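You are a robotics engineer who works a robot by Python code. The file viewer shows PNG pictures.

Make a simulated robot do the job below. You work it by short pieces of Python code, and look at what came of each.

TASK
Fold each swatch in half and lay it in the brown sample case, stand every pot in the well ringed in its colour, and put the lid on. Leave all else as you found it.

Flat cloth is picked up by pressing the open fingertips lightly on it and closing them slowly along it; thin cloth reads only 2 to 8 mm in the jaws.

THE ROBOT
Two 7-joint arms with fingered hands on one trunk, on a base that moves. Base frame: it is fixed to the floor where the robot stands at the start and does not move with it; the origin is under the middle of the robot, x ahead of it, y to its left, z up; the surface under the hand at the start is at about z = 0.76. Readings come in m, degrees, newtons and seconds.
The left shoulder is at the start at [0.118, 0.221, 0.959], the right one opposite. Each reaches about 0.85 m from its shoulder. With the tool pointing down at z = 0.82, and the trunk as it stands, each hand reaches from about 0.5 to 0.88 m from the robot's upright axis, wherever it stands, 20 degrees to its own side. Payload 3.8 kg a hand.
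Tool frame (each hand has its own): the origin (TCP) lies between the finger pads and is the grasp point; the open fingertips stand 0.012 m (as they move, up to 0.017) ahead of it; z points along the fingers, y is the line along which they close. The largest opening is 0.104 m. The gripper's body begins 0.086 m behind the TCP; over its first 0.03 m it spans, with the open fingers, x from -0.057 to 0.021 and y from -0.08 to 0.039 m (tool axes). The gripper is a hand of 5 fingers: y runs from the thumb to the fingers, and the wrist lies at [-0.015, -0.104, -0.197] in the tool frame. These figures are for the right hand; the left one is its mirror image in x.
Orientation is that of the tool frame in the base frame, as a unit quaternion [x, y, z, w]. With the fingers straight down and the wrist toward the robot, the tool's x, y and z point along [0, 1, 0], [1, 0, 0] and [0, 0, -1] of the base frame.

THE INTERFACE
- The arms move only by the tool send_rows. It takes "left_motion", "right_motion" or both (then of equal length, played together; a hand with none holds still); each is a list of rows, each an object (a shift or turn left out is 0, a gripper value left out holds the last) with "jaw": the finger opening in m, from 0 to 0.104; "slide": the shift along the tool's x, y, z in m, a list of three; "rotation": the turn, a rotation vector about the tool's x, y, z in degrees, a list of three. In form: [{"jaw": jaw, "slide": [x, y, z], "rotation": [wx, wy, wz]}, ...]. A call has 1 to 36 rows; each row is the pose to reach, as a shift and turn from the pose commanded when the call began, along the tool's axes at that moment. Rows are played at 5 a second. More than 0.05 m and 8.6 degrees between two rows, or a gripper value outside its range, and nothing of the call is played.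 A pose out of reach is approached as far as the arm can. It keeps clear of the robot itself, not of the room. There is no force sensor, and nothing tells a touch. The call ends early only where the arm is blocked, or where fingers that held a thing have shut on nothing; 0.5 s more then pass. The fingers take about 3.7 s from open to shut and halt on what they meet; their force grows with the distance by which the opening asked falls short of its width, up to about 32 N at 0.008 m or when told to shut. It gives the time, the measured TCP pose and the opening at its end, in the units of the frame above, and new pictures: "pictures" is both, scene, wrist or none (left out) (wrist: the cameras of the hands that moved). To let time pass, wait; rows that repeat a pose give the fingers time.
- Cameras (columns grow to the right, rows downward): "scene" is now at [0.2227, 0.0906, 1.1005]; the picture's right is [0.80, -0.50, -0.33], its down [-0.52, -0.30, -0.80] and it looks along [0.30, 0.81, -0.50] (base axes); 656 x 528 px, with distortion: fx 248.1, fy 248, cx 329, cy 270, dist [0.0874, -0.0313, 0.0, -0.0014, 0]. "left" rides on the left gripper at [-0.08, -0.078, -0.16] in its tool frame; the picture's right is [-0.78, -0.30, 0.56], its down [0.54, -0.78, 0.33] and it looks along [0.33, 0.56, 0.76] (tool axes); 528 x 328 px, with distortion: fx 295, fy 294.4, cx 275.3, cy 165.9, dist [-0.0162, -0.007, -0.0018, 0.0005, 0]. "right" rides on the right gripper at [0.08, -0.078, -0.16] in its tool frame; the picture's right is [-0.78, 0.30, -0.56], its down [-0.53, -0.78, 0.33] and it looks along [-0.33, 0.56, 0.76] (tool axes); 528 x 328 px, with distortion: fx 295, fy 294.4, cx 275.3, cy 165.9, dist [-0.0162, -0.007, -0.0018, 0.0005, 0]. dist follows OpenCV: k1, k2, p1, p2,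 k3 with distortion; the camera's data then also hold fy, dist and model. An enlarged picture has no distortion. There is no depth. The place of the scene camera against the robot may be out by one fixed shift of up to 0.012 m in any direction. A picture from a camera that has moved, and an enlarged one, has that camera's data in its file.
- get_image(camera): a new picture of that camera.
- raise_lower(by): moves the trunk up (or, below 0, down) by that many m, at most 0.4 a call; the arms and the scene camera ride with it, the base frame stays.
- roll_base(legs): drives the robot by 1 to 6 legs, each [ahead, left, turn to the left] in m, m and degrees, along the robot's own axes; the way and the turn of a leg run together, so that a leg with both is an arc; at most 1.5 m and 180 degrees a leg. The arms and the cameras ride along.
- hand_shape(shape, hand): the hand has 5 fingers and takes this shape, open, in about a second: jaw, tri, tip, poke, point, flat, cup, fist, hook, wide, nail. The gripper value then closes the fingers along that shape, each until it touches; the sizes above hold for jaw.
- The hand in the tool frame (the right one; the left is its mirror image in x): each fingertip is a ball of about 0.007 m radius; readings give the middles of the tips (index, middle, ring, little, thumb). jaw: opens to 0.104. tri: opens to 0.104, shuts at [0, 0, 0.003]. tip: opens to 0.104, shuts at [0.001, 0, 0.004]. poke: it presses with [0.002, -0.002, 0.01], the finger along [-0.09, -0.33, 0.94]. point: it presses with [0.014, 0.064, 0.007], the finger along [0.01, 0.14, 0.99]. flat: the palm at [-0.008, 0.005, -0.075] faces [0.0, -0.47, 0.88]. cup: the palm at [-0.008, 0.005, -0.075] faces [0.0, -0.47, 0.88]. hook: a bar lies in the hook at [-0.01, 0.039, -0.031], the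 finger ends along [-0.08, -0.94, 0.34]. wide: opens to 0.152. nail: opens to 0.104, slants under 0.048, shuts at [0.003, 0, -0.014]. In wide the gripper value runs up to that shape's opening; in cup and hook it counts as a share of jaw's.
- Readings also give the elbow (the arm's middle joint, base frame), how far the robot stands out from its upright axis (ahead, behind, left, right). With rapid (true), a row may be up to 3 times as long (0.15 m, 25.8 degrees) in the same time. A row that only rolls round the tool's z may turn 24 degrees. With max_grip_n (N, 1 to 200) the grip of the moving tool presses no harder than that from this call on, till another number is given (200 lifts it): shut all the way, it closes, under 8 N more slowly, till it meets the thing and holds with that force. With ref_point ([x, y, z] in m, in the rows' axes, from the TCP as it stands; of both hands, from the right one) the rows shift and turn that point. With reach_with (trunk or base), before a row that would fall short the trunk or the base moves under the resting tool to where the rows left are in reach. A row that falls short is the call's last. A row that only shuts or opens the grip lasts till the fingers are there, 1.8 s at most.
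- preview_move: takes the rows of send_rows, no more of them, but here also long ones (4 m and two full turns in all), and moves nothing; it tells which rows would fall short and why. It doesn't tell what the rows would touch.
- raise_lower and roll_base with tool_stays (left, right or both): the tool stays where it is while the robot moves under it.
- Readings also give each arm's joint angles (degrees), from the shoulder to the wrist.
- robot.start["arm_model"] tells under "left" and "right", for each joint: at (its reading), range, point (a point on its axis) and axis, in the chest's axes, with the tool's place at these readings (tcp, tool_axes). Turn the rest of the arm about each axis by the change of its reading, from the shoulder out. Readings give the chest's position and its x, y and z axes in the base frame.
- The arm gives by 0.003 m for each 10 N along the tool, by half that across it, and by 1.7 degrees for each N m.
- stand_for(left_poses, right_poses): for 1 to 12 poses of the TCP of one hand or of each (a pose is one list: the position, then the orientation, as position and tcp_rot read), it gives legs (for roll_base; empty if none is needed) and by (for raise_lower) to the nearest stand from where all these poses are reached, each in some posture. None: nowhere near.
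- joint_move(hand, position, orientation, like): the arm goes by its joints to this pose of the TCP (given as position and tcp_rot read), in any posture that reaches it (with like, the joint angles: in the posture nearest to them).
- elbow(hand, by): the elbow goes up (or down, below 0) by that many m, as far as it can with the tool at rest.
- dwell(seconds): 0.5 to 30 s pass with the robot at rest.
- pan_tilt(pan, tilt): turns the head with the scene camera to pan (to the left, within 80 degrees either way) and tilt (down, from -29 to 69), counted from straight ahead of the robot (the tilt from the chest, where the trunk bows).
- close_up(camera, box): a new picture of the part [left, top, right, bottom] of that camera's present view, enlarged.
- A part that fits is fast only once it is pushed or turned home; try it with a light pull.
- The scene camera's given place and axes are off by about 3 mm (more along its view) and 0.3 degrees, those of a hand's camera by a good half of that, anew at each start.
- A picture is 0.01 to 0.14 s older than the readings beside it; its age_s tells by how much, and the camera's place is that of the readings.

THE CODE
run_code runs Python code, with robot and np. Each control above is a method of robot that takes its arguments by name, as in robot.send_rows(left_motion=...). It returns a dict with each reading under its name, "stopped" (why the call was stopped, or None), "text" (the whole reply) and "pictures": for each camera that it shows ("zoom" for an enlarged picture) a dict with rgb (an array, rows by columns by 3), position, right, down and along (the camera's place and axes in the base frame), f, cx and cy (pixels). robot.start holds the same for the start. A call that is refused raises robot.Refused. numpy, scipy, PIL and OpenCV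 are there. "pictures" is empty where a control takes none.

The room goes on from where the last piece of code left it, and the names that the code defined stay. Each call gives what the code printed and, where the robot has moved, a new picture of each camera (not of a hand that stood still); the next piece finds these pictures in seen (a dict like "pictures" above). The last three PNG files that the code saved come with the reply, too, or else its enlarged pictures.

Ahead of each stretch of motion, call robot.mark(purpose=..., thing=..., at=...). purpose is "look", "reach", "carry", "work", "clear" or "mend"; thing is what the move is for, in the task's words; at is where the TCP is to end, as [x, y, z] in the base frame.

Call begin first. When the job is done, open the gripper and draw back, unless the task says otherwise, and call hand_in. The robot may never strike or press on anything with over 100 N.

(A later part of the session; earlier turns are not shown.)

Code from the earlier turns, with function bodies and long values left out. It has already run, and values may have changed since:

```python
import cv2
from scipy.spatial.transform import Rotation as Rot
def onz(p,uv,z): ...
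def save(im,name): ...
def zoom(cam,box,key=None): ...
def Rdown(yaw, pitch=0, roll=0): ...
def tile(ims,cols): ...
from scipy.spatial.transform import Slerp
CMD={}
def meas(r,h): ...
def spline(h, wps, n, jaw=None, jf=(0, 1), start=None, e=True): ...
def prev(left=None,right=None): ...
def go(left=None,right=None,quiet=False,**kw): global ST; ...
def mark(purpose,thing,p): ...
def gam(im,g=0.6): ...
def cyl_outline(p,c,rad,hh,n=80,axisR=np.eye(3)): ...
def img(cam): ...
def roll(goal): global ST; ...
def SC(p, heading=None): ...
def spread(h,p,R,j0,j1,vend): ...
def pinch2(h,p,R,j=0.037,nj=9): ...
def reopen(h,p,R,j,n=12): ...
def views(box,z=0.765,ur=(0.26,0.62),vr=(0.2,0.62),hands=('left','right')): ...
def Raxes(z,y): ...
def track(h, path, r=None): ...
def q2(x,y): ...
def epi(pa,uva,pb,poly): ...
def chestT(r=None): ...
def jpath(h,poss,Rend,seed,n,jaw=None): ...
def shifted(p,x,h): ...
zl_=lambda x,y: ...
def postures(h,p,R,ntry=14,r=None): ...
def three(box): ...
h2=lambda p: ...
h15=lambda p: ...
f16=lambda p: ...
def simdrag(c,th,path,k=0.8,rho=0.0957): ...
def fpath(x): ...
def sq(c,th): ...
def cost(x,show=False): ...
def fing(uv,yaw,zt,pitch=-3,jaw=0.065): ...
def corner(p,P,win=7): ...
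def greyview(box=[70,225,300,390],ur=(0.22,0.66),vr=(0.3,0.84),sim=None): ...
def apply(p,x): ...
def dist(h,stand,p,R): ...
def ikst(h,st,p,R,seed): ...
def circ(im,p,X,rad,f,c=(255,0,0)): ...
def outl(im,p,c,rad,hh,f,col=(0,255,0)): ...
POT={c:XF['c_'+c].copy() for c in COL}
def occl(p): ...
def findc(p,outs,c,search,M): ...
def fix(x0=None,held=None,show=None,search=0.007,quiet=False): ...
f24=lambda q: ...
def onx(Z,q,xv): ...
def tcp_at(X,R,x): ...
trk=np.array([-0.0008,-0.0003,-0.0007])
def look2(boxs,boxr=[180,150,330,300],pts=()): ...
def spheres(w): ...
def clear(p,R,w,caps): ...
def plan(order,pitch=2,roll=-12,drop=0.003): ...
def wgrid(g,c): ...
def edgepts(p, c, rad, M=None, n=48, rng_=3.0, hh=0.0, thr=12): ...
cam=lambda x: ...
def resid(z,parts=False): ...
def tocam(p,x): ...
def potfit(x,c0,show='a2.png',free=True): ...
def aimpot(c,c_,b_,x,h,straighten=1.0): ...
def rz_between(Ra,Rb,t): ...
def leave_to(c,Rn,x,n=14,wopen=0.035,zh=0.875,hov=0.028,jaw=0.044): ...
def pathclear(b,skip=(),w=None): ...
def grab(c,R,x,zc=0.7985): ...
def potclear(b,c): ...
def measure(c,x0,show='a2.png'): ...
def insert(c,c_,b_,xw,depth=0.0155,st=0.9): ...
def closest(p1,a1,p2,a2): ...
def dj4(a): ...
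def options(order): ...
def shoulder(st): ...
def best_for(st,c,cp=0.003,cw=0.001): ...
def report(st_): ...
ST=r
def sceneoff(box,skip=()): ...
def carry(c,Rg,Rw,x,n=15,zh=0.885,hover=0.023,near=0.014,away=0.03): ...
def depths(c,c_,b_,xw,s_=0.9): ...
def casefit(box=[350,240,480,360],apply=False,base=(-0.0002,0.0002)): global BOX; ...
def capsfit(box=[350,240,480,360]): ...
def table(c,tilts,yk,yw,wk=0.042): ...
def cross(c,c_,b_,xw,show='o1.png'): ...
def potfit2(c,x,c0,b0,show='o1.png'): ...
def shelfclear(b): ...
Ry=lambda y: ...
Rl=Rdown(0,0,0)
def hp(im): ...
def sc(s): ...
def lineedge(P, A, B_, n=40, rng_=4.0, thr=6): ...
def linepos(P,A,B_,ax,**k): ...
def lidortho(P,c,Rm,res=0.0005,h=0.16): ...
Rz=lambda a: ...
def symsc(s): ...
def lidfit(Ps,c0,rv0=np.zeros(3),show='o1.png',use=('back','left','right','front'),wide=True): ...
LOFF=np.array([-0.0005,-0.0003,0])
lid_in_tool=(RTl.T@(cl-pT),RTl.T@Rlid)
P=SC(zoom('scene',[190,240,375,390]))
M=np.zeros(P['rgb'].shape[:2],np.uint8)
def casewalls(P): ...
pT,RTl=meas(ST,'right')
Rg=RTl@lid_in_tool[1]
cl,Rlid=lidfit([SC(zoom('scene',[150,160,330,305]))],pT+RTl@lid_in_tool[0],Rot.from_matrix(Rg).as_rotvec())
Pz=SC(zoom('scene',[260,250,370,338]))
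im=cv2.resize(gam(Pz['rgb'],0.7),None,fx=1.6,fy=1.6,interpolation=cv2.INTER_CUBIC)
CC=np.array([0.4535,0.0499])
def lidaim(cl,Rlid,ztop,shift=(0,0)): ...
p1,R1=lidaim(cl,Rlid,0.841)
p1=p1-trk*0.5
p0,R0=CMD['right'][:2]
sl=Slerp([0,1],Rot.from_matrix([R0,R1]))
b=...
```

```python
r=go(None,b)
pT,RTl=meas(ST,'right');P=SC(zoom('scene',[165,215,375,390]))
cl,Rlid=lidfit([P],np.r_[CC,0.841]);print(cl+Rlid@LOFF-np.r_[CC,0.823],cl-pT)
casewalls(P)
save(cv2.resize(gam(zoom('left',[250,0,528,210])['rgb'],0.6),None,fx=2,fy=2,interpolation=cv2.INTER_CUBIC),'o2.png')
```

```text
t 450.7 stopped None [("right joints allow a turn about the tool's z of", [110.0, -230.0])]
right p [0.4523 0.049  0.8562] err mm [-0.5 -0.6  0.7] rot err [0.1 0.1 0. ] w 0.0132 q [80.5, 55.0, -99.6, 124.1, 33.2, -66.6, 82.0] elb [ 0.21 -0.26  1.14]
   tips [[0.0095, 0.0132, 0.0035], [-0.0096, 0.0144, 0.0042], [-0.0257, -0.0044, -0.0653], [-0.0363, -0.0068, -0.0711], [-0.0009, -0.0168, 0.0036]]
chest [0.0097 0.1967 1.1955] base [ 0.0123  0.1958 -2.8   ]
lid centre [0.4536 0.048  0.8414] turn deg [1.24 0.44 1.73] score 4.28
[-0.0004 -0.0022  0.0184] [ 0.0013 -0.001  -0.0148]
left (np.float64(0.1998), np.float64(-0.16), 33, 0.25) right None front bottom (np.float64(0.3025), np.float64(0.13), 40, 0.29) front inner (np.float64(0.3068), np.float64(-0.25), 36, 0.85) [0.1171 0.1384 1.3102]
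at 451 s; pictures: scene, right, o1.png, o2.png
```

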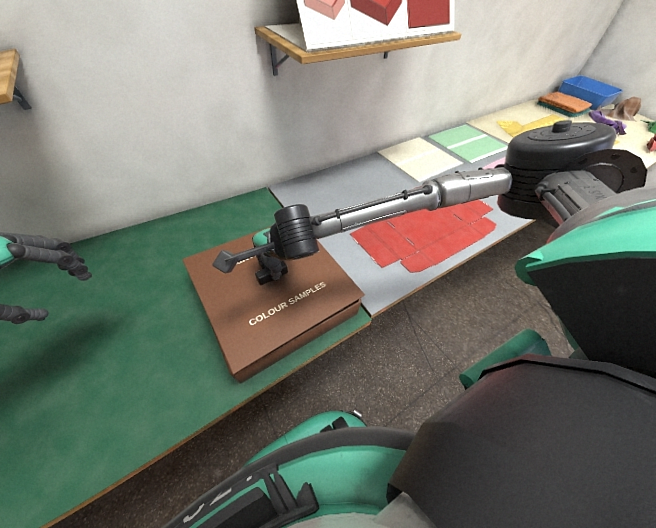

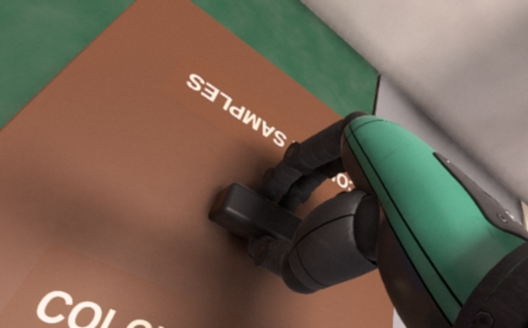

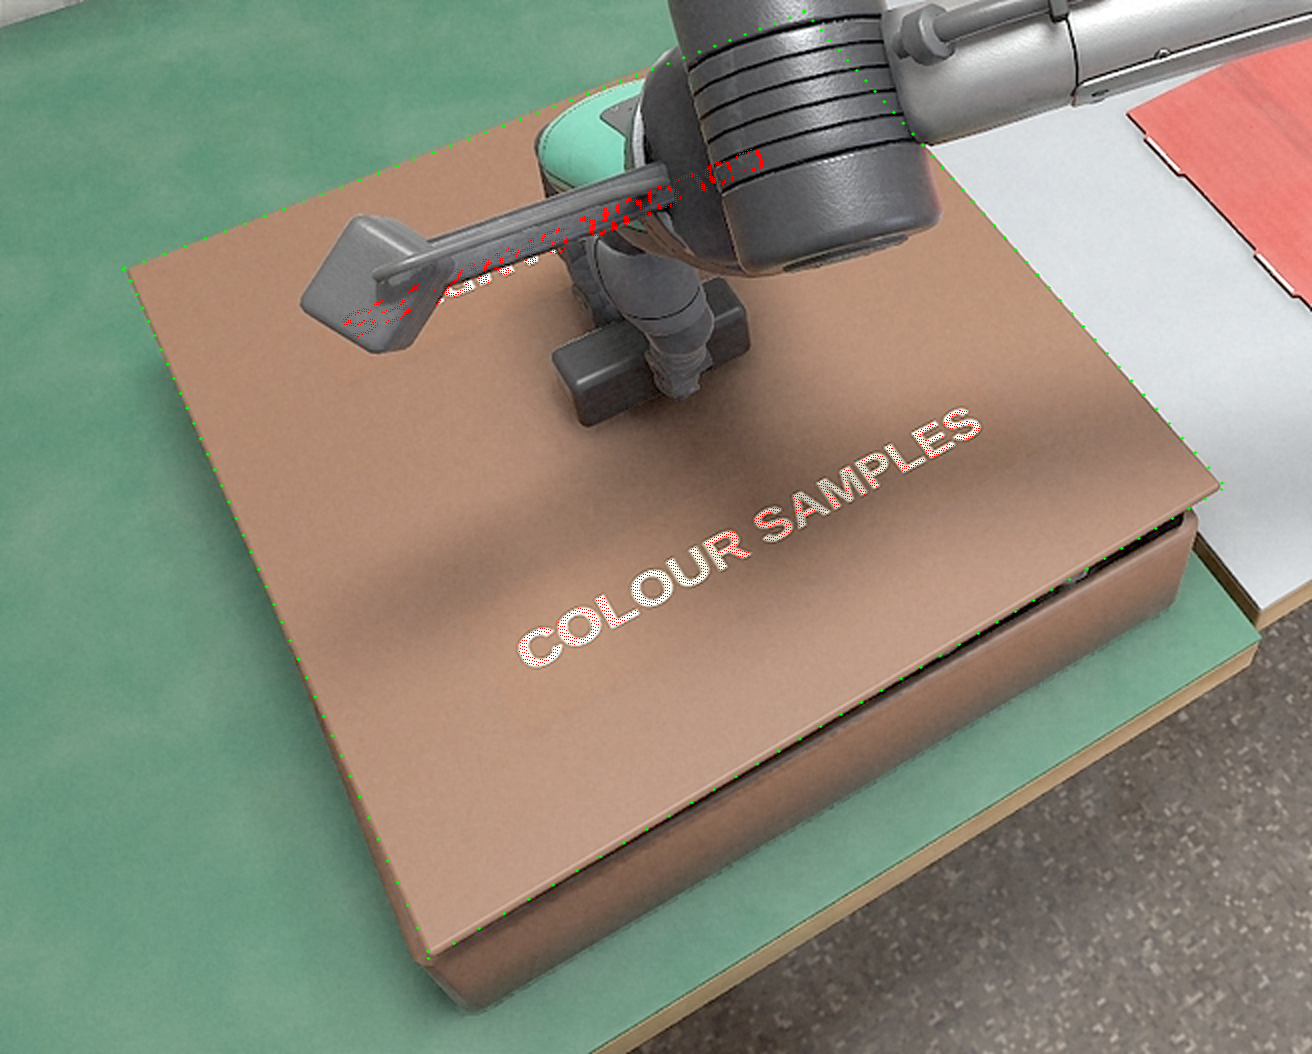

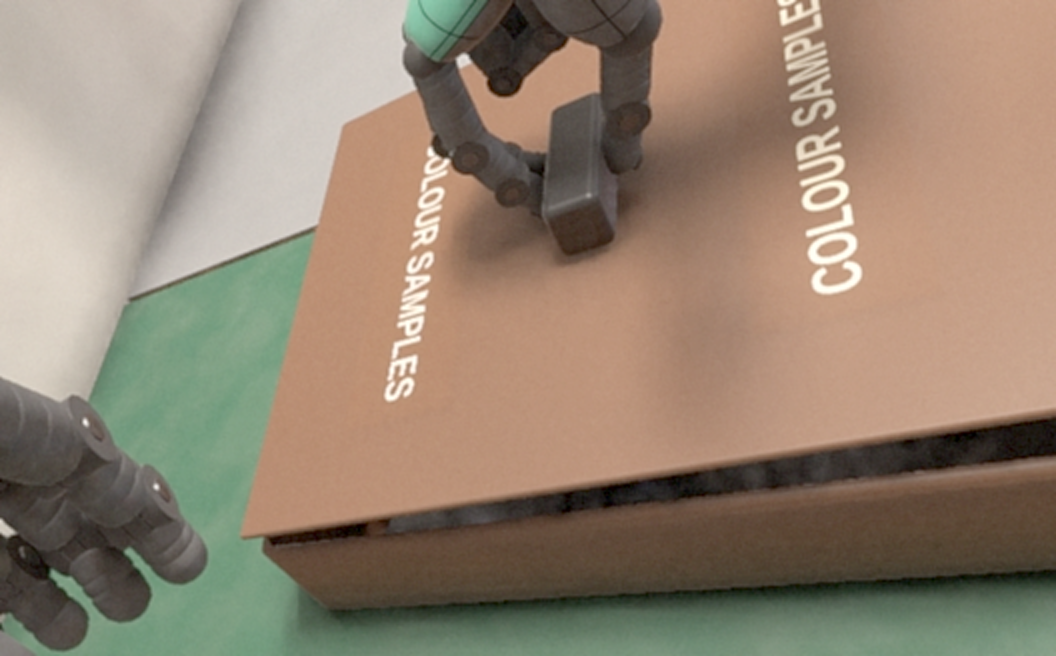

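```python
p1,R1=lidaim(cl,Rlid,0.8335)
b=spline('right',[(p1,R1)],5);r=go(None,b)
pT,RTl=meas(ST,'right');P=SC(zoom('scene',[165,215,375,390]))
cl,Rlid=lidfit([P],np.r_[CC,0.8335]);print(cl+Rlid@LOFF-np.r_[CC,0.823],cl-pT)
casewalls(P)
save(cv2.resize(gam(zoom('left',[280,60,528,215])['rgb'],0.6),None,fx=2,fy=2,interpolation=cv2.INTER_CUBIC),'o2.png')
```

```text
t 452.2 stopped None [("right joints allow a turn about the tool's z of", [100.0, -230.0])]
right p [0.4525 0.0507 0.8478] err mm [-0.5 -1.4  0.2] rot err [ 0.   0.1 -0. ] w 0.0132 q [79.4, 52.9, -100.0, 123.3, 30.9, -69.3, 84.4] elb [ 0.22 -0.25  1.13]
   tips [[0.0095, 0.0132, 0.0035], [-0.0096, 0.0144, 0.0042], [-0.0257, -0.0044, -0.0653], [-0.0363, -0.0068, -0.0711], [-0.0009, -0.0168, 0.0036]]
chest [0.0095 0.1966 1.1954] base [ 0.0123  0.1958 -2.8   ]
lid centre [0.4548 0.0494 0.8324] turn deg [-0.53  0.04 -0.11] score 3.76
[ 0.0008 -0.0008  0.0094] [ 0.0022 -0.0013 -0.0154]
left (np.float64(0.2003), np.float64(-0.18), 40, 0.09) right None front bottom (np.float64(0.3026), np.float64(0.05), 40, 0.2) front inner (np.float64(0.3062), np.float64(-0.08), 40, 0.09) [0.117  0.1384 1.3102]
at 452 s; pictures: scene, right, o1.png, o2.png
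```

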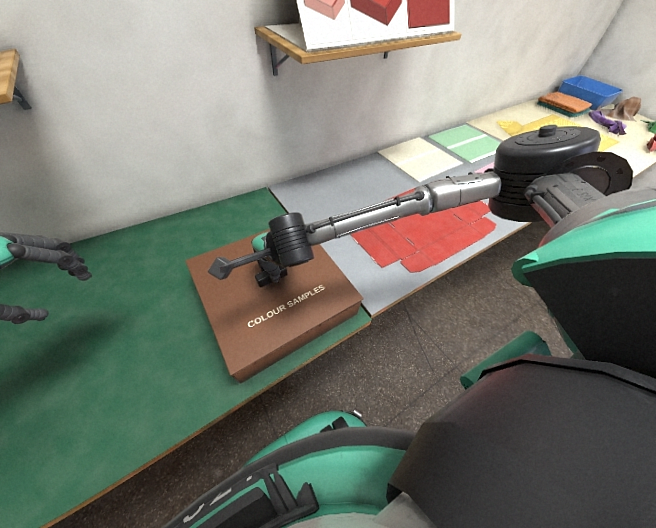

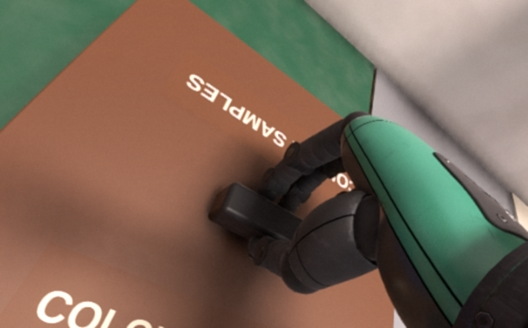

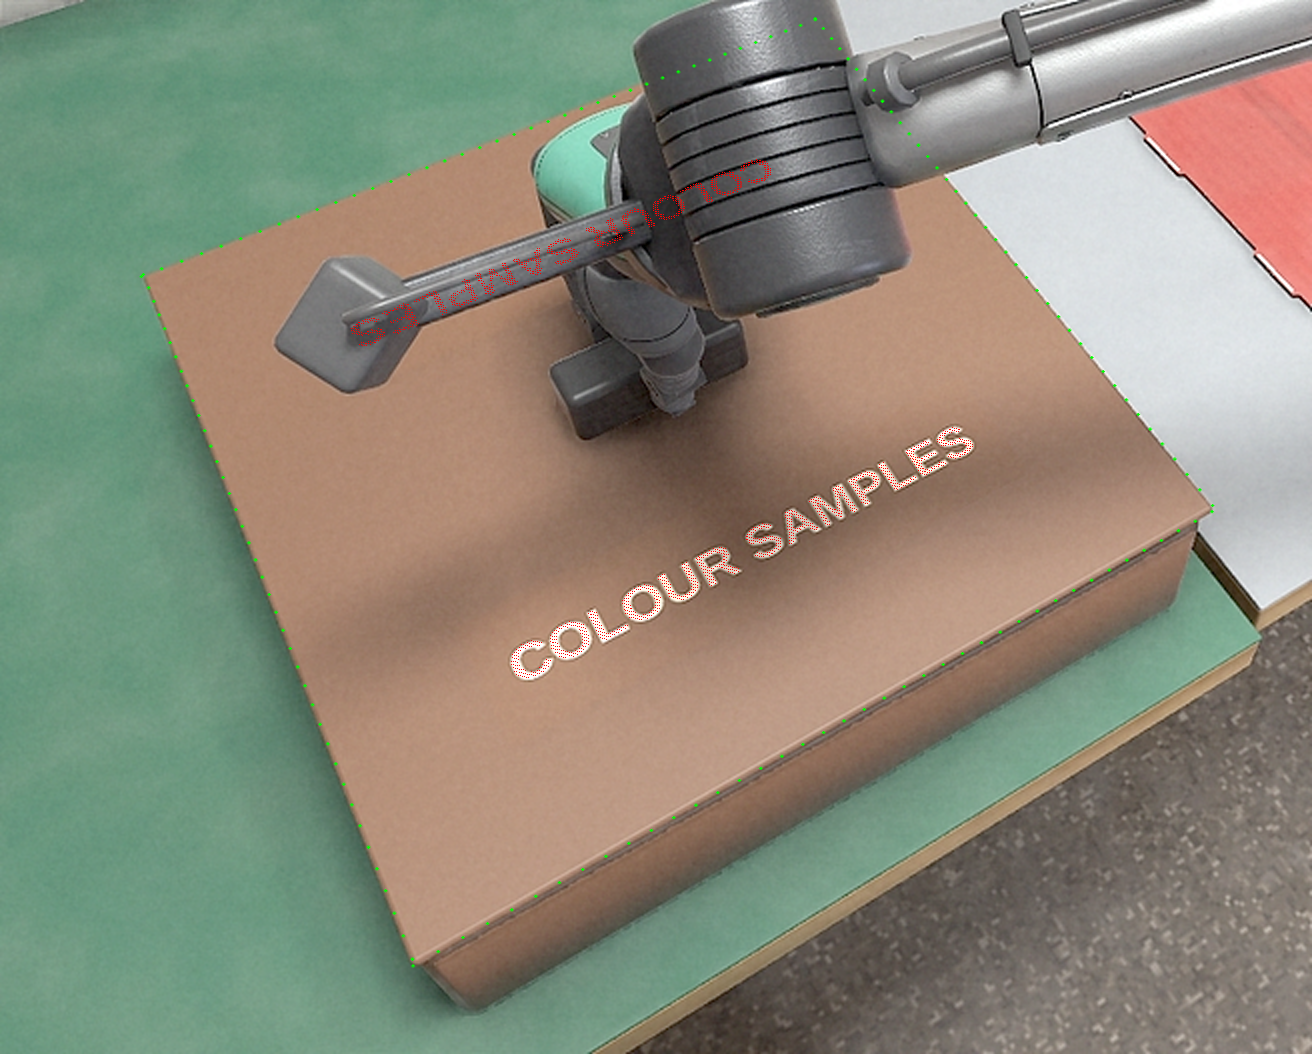

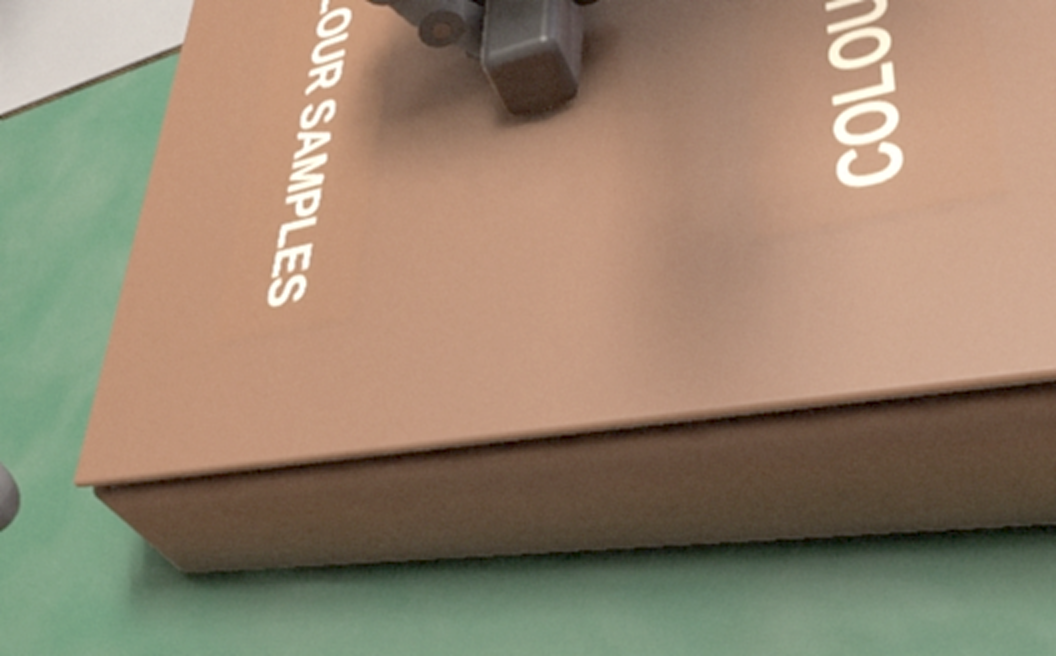

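```python
Rm_=Rot.from_rotvec(np.radians([-0.27,0.04,-0.11])).as_matrix()
p1,R1=lidaim(cl,Rm_,0.8225,shift=(0.0003,0.0))
b=[[p1+[0,0,0.0085],R1,0.0],[p1+[0,0,0.0065],R1,0.0],[p1+[0,0,0.004],R1,0.0],[p1+[0,0,0.002],R1,0.0],[p1,R1,0.0]]
mark('carry','lid',p1);r=go(None,b)
pT,RTl=meas(ST,'right');P=SC(zoom('scene',[165,215,375,390]))
cl,Rlid=lidfit([P],np.r_[CC,0.825]);print(cl+Rlid@LOFF-np.r_[CC,0.823],cl-pT)
casewalls(P)
save(cv2.resize(gam(zoom('left',[280,60,528,215])['rgb'],0.6),None,fx=2,fy=2,interpolation=cv2.INTER_CUBIC),'o2.png')
```

```text
t 453.5 stopped None [("right joints allow a turn about the tool's z of", [100.0, -50.0])]
right p [0.4522 0.0516 0.84  ] err mm [-0.4 -1.2  2.4] rot err [ 0.1 -0.2 -0.1] w 0.0132 q [78.2, 52.8, -100.3, 122.6, 29.3, -68.2, 85.1] elb [ 0.22 -0.25  1.13]
   tips [[0.0095, 0.0132, 0.0035], [-0.0096, 0.0144, 0.0042], [-0.0257, -0.0044, -0.0653], [-0.0363, -0.0068, -0.0711], [-0.0009, -0.0168, 0.0036]]
chest [0.0094 0.1966 1.1953] base [ 0.0123  0.1958 -2.8   ]
lid centre [0.4548 0.0505 0.8249] turn deg [ 0.49  0.4  -0.06] score 3.66
[0.0008 0.0003 0.0019] [ 0.0025 -0.0012 -0.0151]
left (np.float64(0.2009), np.float64(-0.14), 40, 0.09) right (np.float64(-0.1017), np.float64(-0.17), 40, 0.08) front bottom (np.float64(0.3025), np.float64(0.05), 40, 0.26) front inner None [0.1163 0.1385 1.3104]
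at 453 s; pictures: scene, right, o1.png, o2.png
```

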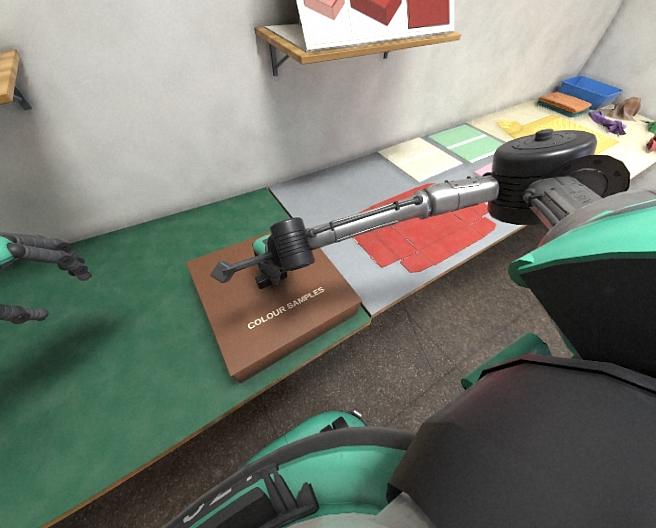

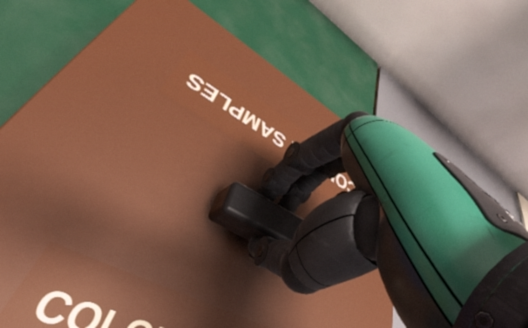

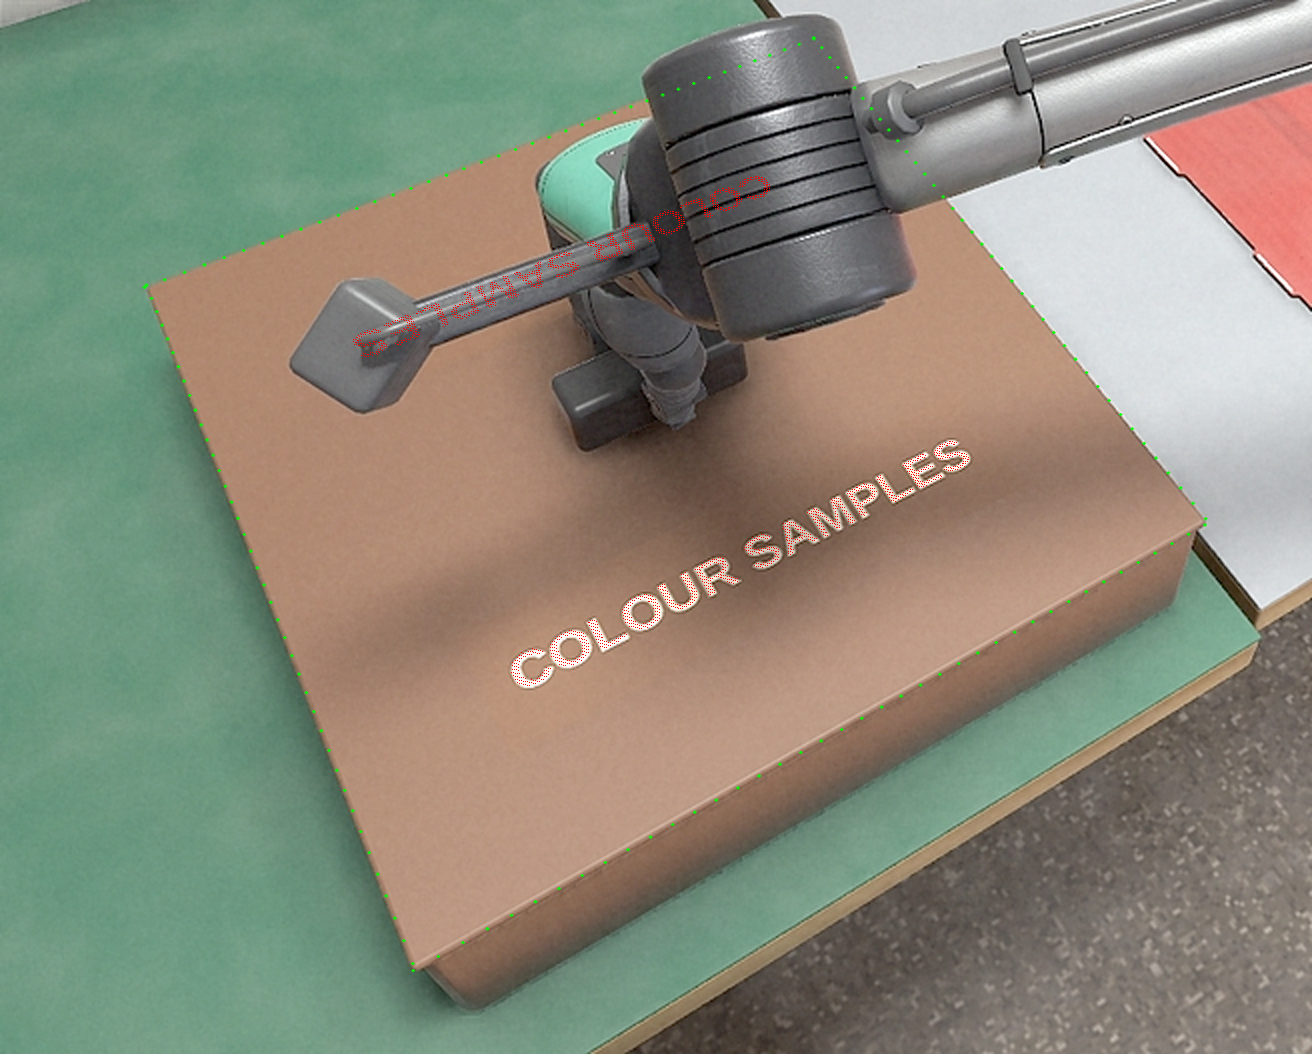

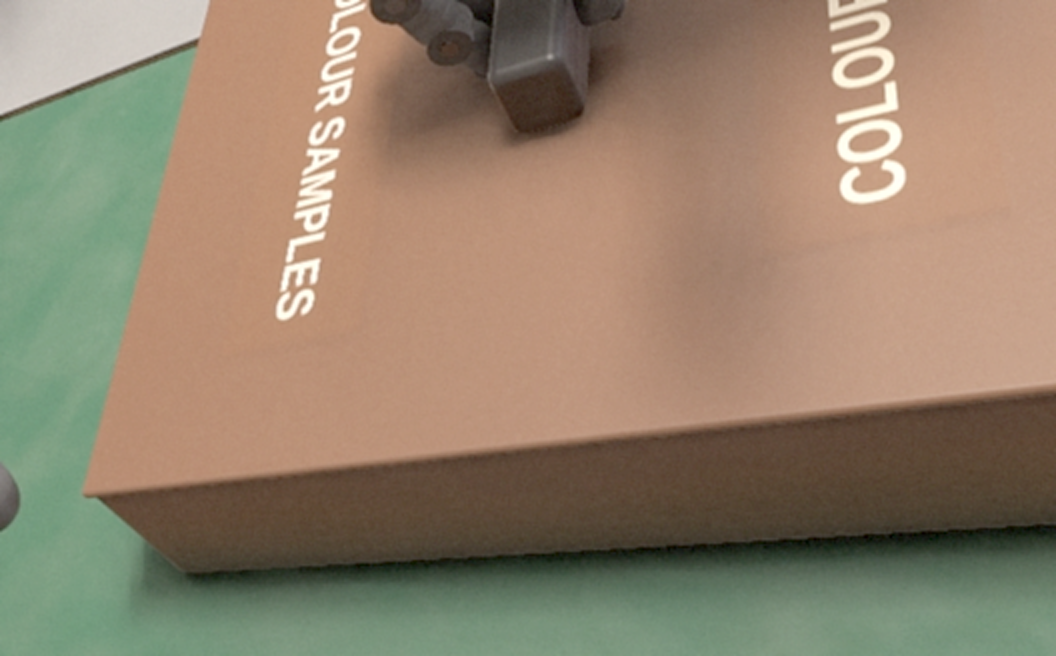

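```python
pc,R1=CMD['right'][:2];z_before=meas(ST,'right')[0][2];L0=zoom('left',[280,60,528,215]);Rr0=img('right')
b=[[pc+[0,0,-d],R1,0.0] for d in (0.002,0.004,0.006,0.008,0.009)]
mark('work','lid',b[-1][0]);r=go(None,b)
print('sank mm',(z_before-meas(ST,'right')[0][2])*1000)
pT,RTl=meas(ST,'right');P=SC(zoom('scene',[165,215,375,390]))
cl,Rlid=lidfit([P],np.r_[CC,0.824],wide=False);print(cl+Rlid@LOFF-np.r_[CC,0.823],cl-pT)
casewalls(P);L1=zoom('left',[280,60,528,215])
save(cv2.resize(gam(L1['rgb'],0.6),None,fx=2,fy=2,interpolation=cv2.INTER_CUBIC),'o2.png')
```

```text
t 454.9 stopped None [("right joints allow a turn about the tool's z of", [100.0, -50.0])]
right p [0.4539 0.0531 0.8391] err mm [ 1.3  0.3 10.5] rot err [ 0.2 -0.7 -0.1] w 0.0136 q [77.8, 52.4, -100.1, 122.1, 28.5, -68.0, 85.4] elb [ 0.22 -0.25  1.13]
   tips [[0.0095, 0.0132, 0.0035], [-0.0096, 0.0144, 0.0042], [-0.0257, -0.0044, -0.0653], [-0.0363, -0.0068, -0.0711], [-0.0009, -0.0168, 0.0036]]
chest [0.0077 0.1969 1.1953] base [ 0.0123  0.1957 -2.8   ]
sank mm 0.9000000000000119
lid centre [0.4559 0.0516 0.8254] turn deg [0.46 0.2  0.12] score 3.61
[0.0019 0.0014 0.0024] [ 0.002  -0.0015 -0.0137]
left (np.float64(0.2017), np.float64(-0.03), 40, 0.06) right (np.float64(-0.1008), np.float64(0.03), 40, 0.09) front bottom (np.float64(0.3025), np.float64(0.07), 40, 0.31) front inner (np.float64(0.3057), np.float64(0.02), 40, 0.08) [0.1148 0.1386 1.3105]
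at 455 s; pictures: scene, o1.png, o2.png
```

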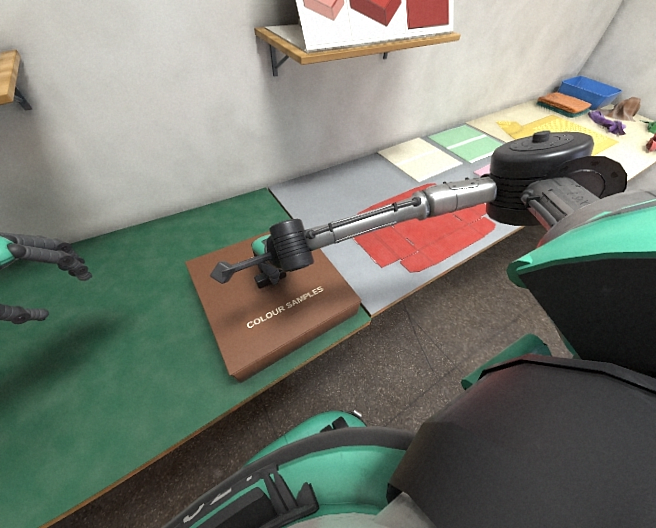

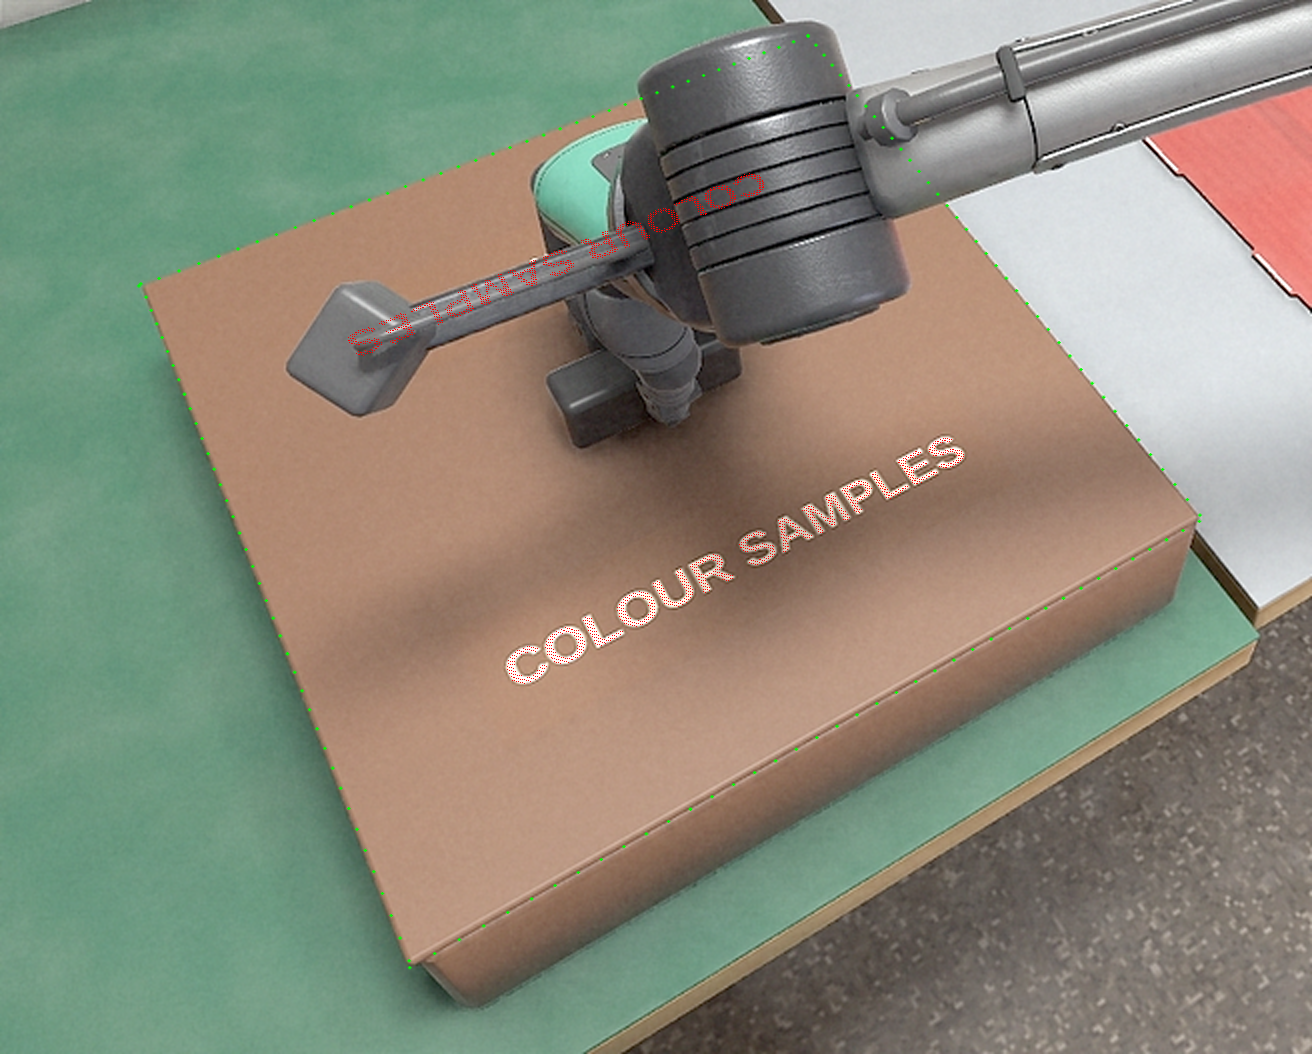

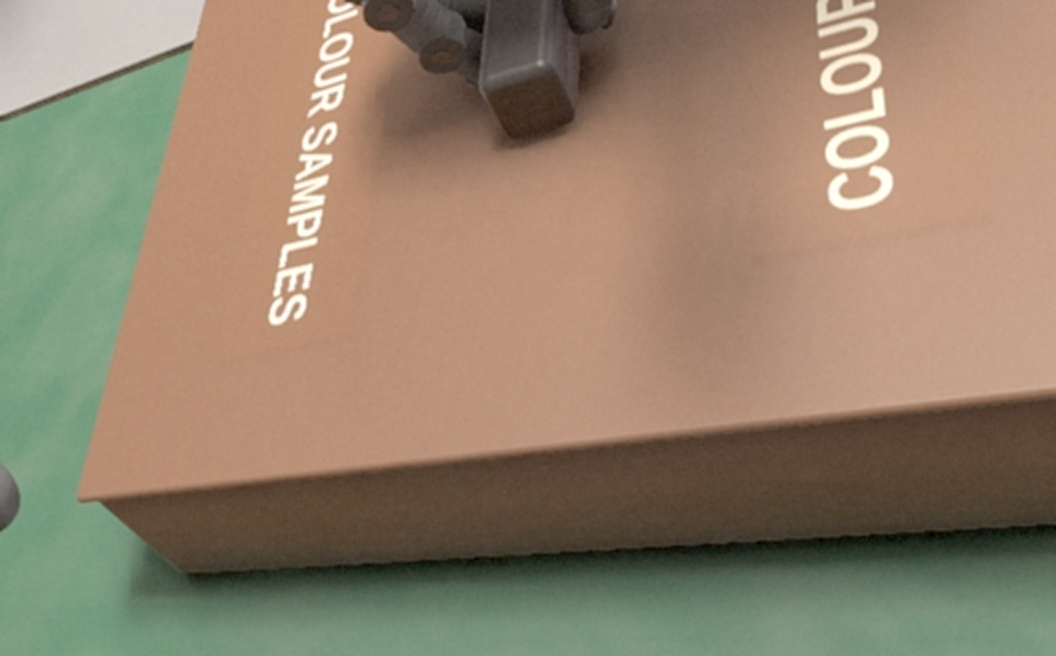

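```python
ps=pc+[-0.0006,-0.0002,0]
b=[[ps+[0,0,d],R1,0.0] for d in (-0.005,-0.001,0.002,0.004,0.0058)]
mark('work','lid',b[-1][0]);r=go(None,b)
print('rose mm',(meas(ST,'right')[0][2]-z_before)*1000)
pT,RTl=meas(ST,'right');P=SC(zoom('scene',[165,215,375,390]))
cl,Rlid=lidfit([P],np.r_[CC,0.826],wide=False);print(cl+Rlid@LOFF-np.r_[CC,0.825],cl-pT)
casewalls(P);L2=zoom('left',[280,60,528,215])
save(cv2.resize(gam(L2['rgb'],0.6),None,fx=2,fy=2,interpolation=cv2.INTER_CUBIC),'o2.png')
```

```text
t 456.3 stopped None [("right joints allow a turn about the tool's z of", [100.0, -50.0])]
right p [0.4515 0.0518 0.8439] err mm [-0.5 -0.9  0.5] rot err [ 0.1  0.  -0.1] w 0.0127 q [78.1, 53.1, -99.5, 123.2, 29.7, -68.7, 84.7] elb [ 0.22 -0.25  1.13]
   tips [[0.0068, 0.0131, 0.0033], [-0.0092, 0.0131, 0.0037], [-0.0257, -0.0044, -0.0653], [-0.0363, -0.0068, -0.0711], [-0.0009, -0.0168, 0.0036]]
chest [0.0096 0.1966 1.1953] base [ 0.0123  0.1958 -2.8   ]
rose mm 3.9000000000000146
lid centre [0.454  0.0498 0.8282] turn deg [-0.21 -0.37 -0.09] score 3.81
[ 0.     -0.0004  0.0032] [ 0.0025 -0.002  -0.0157]
left (np.float64(0.2003), np.float64(-0.2), 40, 0.1) right None front bottom (np.float64(0.3025), np.float64(0.04), 40, 0.28) front inner None [0.1169 0.1384 1.3102]
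at 456 s; pictures: scene, right, o1.png, o2.png
```

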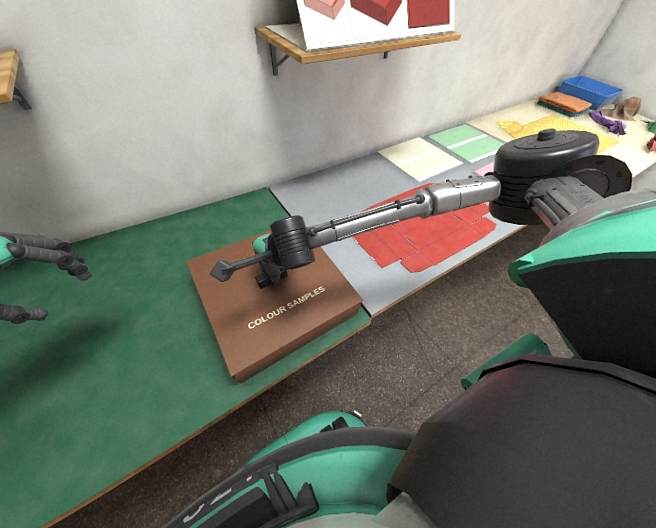

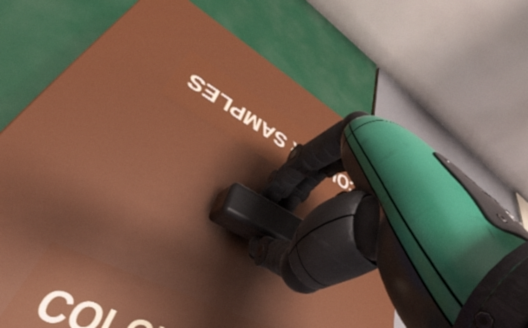

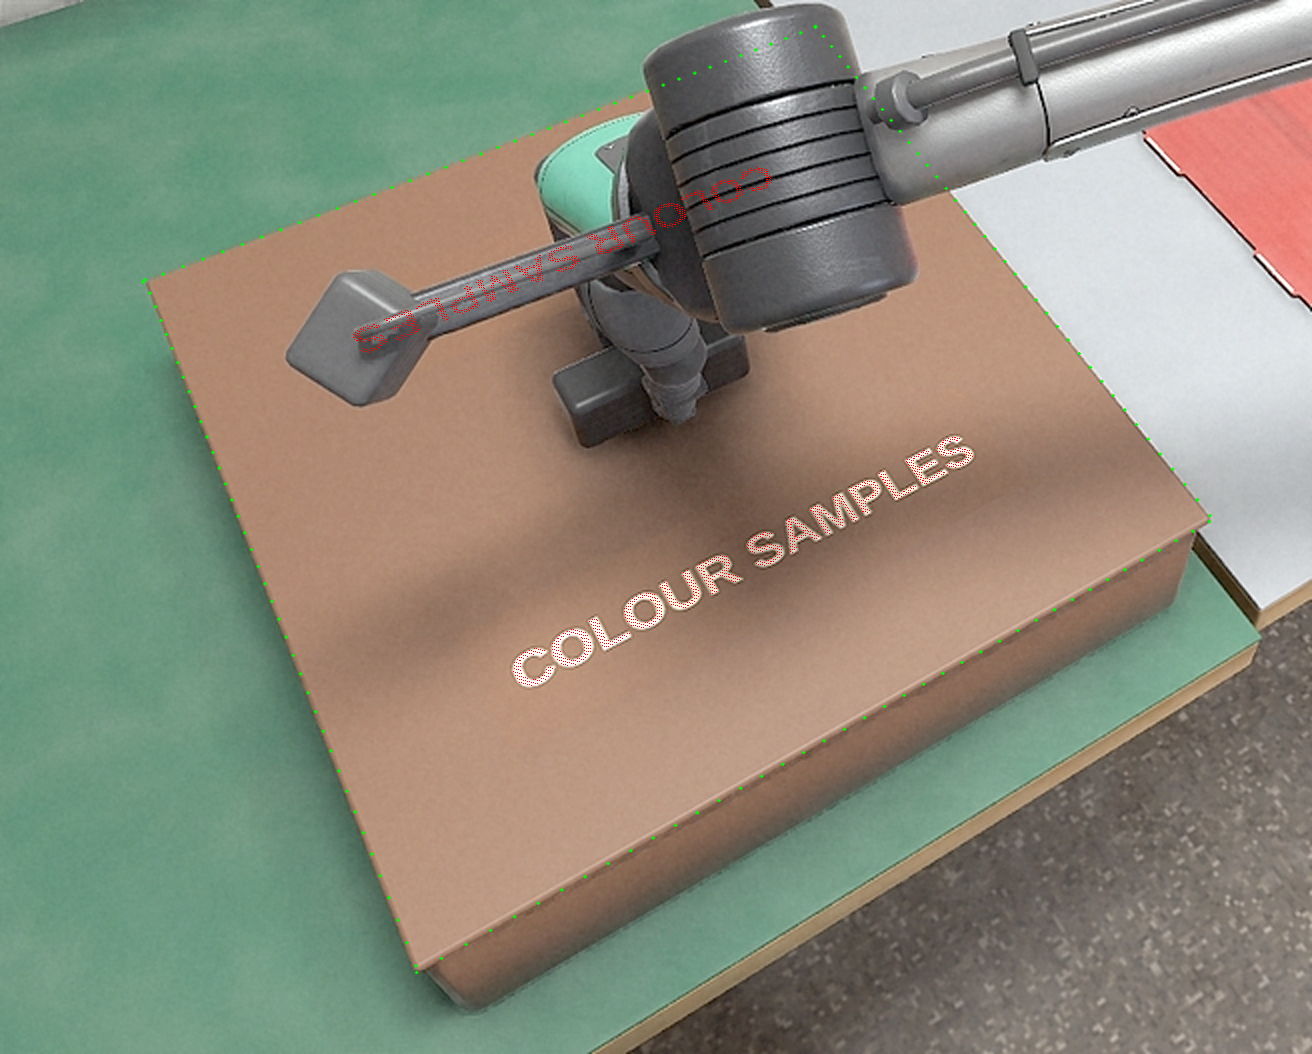

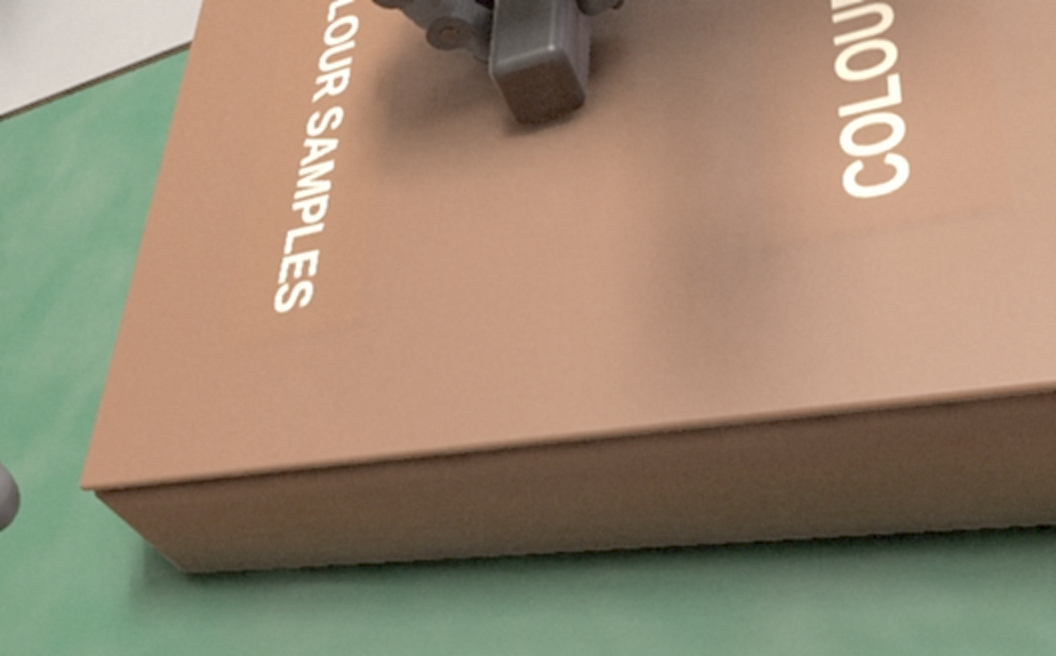

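```python
pz=CMD['right'][0].copy()
b=[[pz+[0,0.0002,-d],R1,0.0] for d in (0.002,0.004,0.0056)]
mark('carry','lid',b[-1][0]);r=go(None,b)
pT,RTl=meas(ST,'right');P=SC(zoom('scene',[165,215,375,390]))
cl,Rlid=lidfit([P],np.r_[CC,0.825],wide=False);print(cl+Rlid@LOFF-np.r_[CC,0.825],cl-pT)
p0=CMD['right'][0];first=[[p0+[0,0,0.0015],R1,0.0],[p0+[0,0,0.0015],R1,0.044]]
b2_=first+spline('right',[(p0+[0,0,0.04],R1),(p0+[0.0,-0.04,0.09],Rdown(8,3,0)),(p0+[0.0,-0.14,0.12],Rdown(20,6,0))],9,start=first[1]);track('right',b2_[2:]);prev(None,b2_)
```

```text
t 457.1 stopped None [("right joints allow a turn about the tool's z of", [100.0, -50.0])]
right p [0.4521 0.0525 0.8402] err mm [ 0.1 -0.4  2.4] rot err [ 0.2 -0.1 -0.1] w 0.0127 q [77.7, 52.8, -99.6, 122.8, 29.2, -68.5, 84.9] elb [ 0.22 -0.25  1.13]
   tips [[0.0068, 0.0131, 0.0033], [-0.0092, 0.0131, 0.0037], [-0.0257, -0.0044, -0.0653], [-0.0363, -0.0068, -0.0711], [-0.0009, -0.0168, 0.0036]]
chest [0.0096 0.1967 1.1954] base [ 0.0123  0.1958 -2.8   ]
lid centre [0.4544 0.0506 0.8249] turn deg [ 0.48  0.32 -0.27] score 3.72
[ 0.0004  0.0004 -0.0001] [ 0.0023 -0.0019 -0.0153]
   right 3 [ 86.  64. -96. 131.  41. -64.  70.] elb [ 0.18 -0.28  1.16] wr [ 0.34 -0.    1.11] 0.0001
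   right 7 [ 91.  85. -94. 129.  62. -45.  33.] elb [ 0.08 -0.32  1.19] wr [ 0.34 -0.12  1.14] 0.0001
   right 8 [ 91.  88. -94. 128.  67. -43.  26.] elb [ 0.06 -0.32  1.19] wr [ 0.34 -0.14  1.14] 0.0001
every row is in reach
right fingertips at the last pose, as now bent (base frame): [[0.469, 0.015, 0.956], [0.477, 0.003, 0.956], [0.464, -0.024, 1.022], [0.468, -0.036, 1.028], [0.447, -0.007, 0.953]]
at 457 s; pictures: scene, right, o1.png
```

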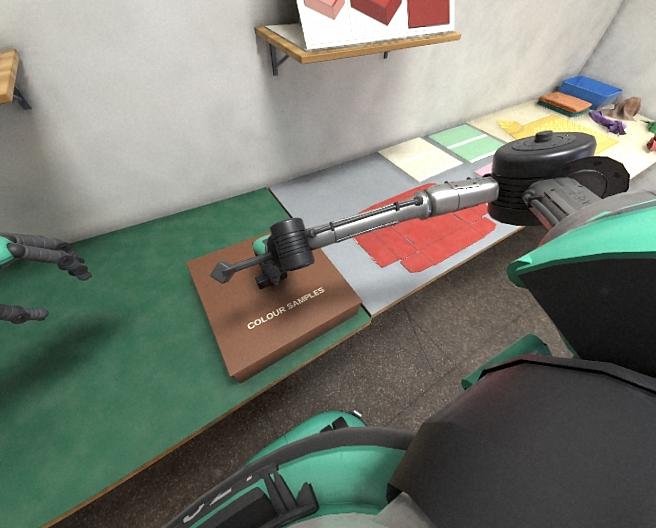

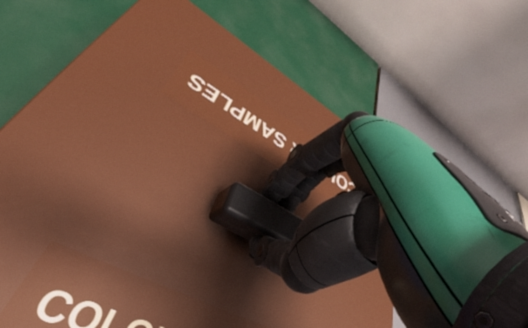

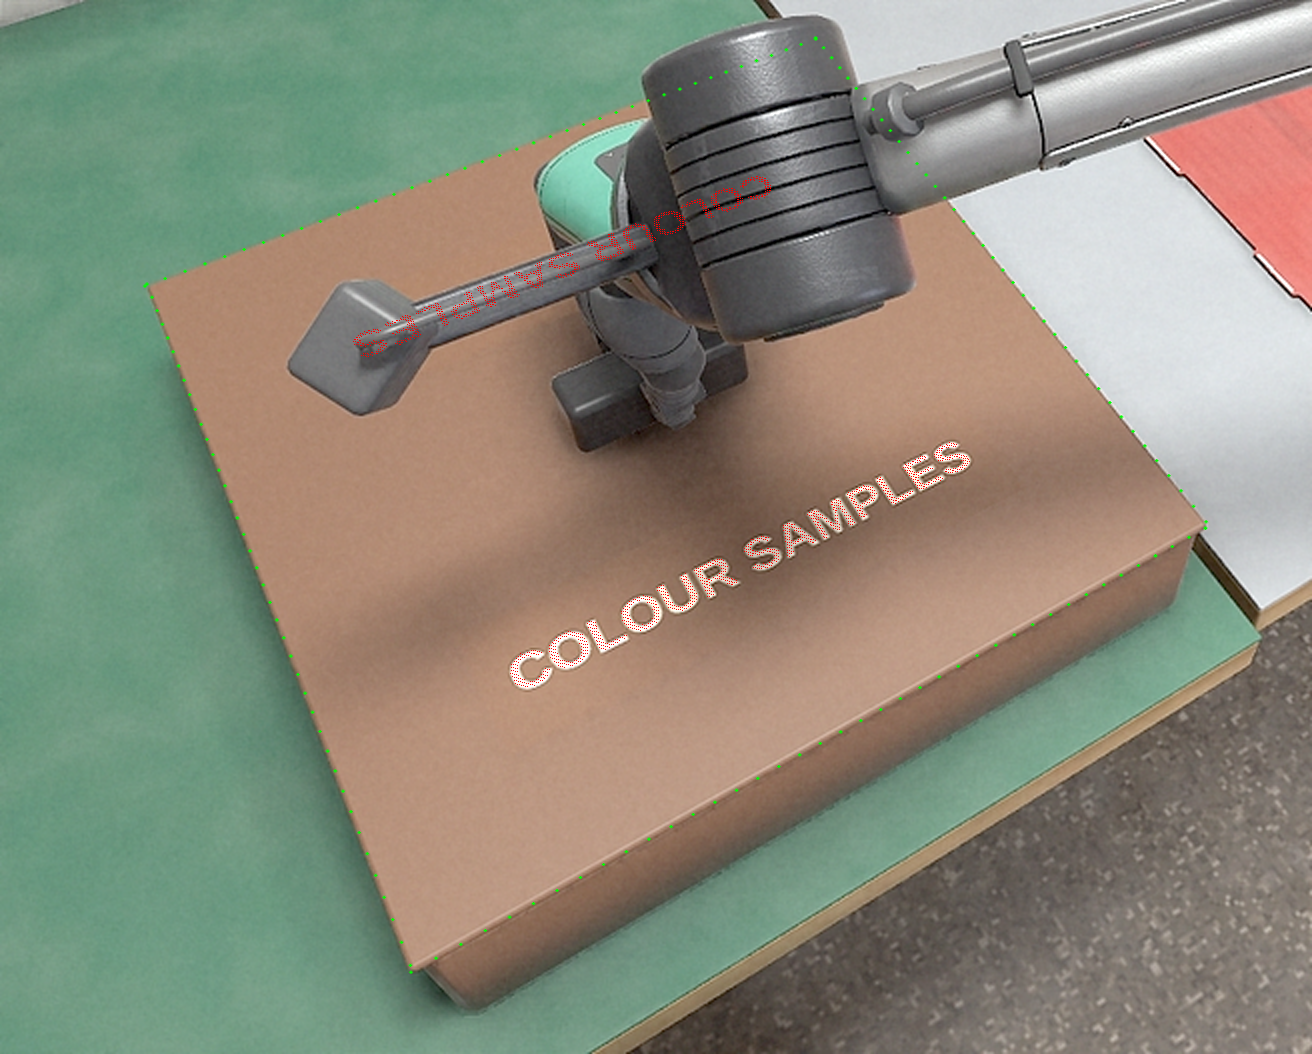

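```python
mark('clear','lid',b2_[-1][0]);r=go(None,b2_)
P=SC(zoom('scene',[165,215,375,390]))
cl,Rlid=lidfit([P],np.r_[CC,0.825],wide=False,use=('back','right','left'),show=None);print(cl+Rlid@LOFF-np.r_[CC,0.825])
cl,Rlid=lidfit([P],np.r_[CC,0.825],wide=False,use=('back','right'),show=None);print(cl+Rlid@LOFF-np.r_[CC,0.825])
save(cv2.resize(gam(P['rgb'],0.7),None,fx=2,fy=2,interpolation=cv2.INTER_CUBIC),'o1.png')
Za=zoom('scene',[200,305,310,393]);Zb=zoom('scene',[285,270,395,358]);save(tile([gam(Za['rgb'],0.7),gam(Zb['rgb'],0.7)],2),'o2.png')
save(cv2.resize(gam(zoom('left',[280,60,528,215])['rgb'],0.6),None,fx=2,fy=2,interpolation=cv2.INTER_CUBIC),'o3.png')
```

```text
t 460.8 stopped None [("right joints allow a turn about the tool's z of", [140.0, -190.0])]
right p [ 0.4512 -0.0888  0.9585] err mm [-0.8 -1.7  0.7] rot err [ 0.2 -0.1 -0.1] w 0.0442 q [88.2, 88.3, -91.8, 127.8, 67.1, -42.5, 25.7] elb [ 0.06 -0.32  1.19]
   tips [[0.0091, 0.0293, 0.0045], [-0.0088, 0.0294, 0.0045], [-0.0253, -0.0067, -0.0562], [-0.0352, -0.0074, -0.062], [0.0013, -0.0302, 0.0032]]
chest [0.0089 0.1964 1.196 ] base [ 0.0123  0.1958 -2.8   ]
lid centre [0.4538 0.0503 0.8251] turn deg [ 0.25  0.05 -0.14] score 4.36
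[-0.0002  0.0001  0.0001]
lid centre [0.4547 0.05   0.8238] turn deg [ 0.12 -0.14 -0.12] score 3.72
[ 0.0007 -0.0002 -0.0012]
at 461 s; pictures: scene, right, o1.png, o2.png, o3.png
```

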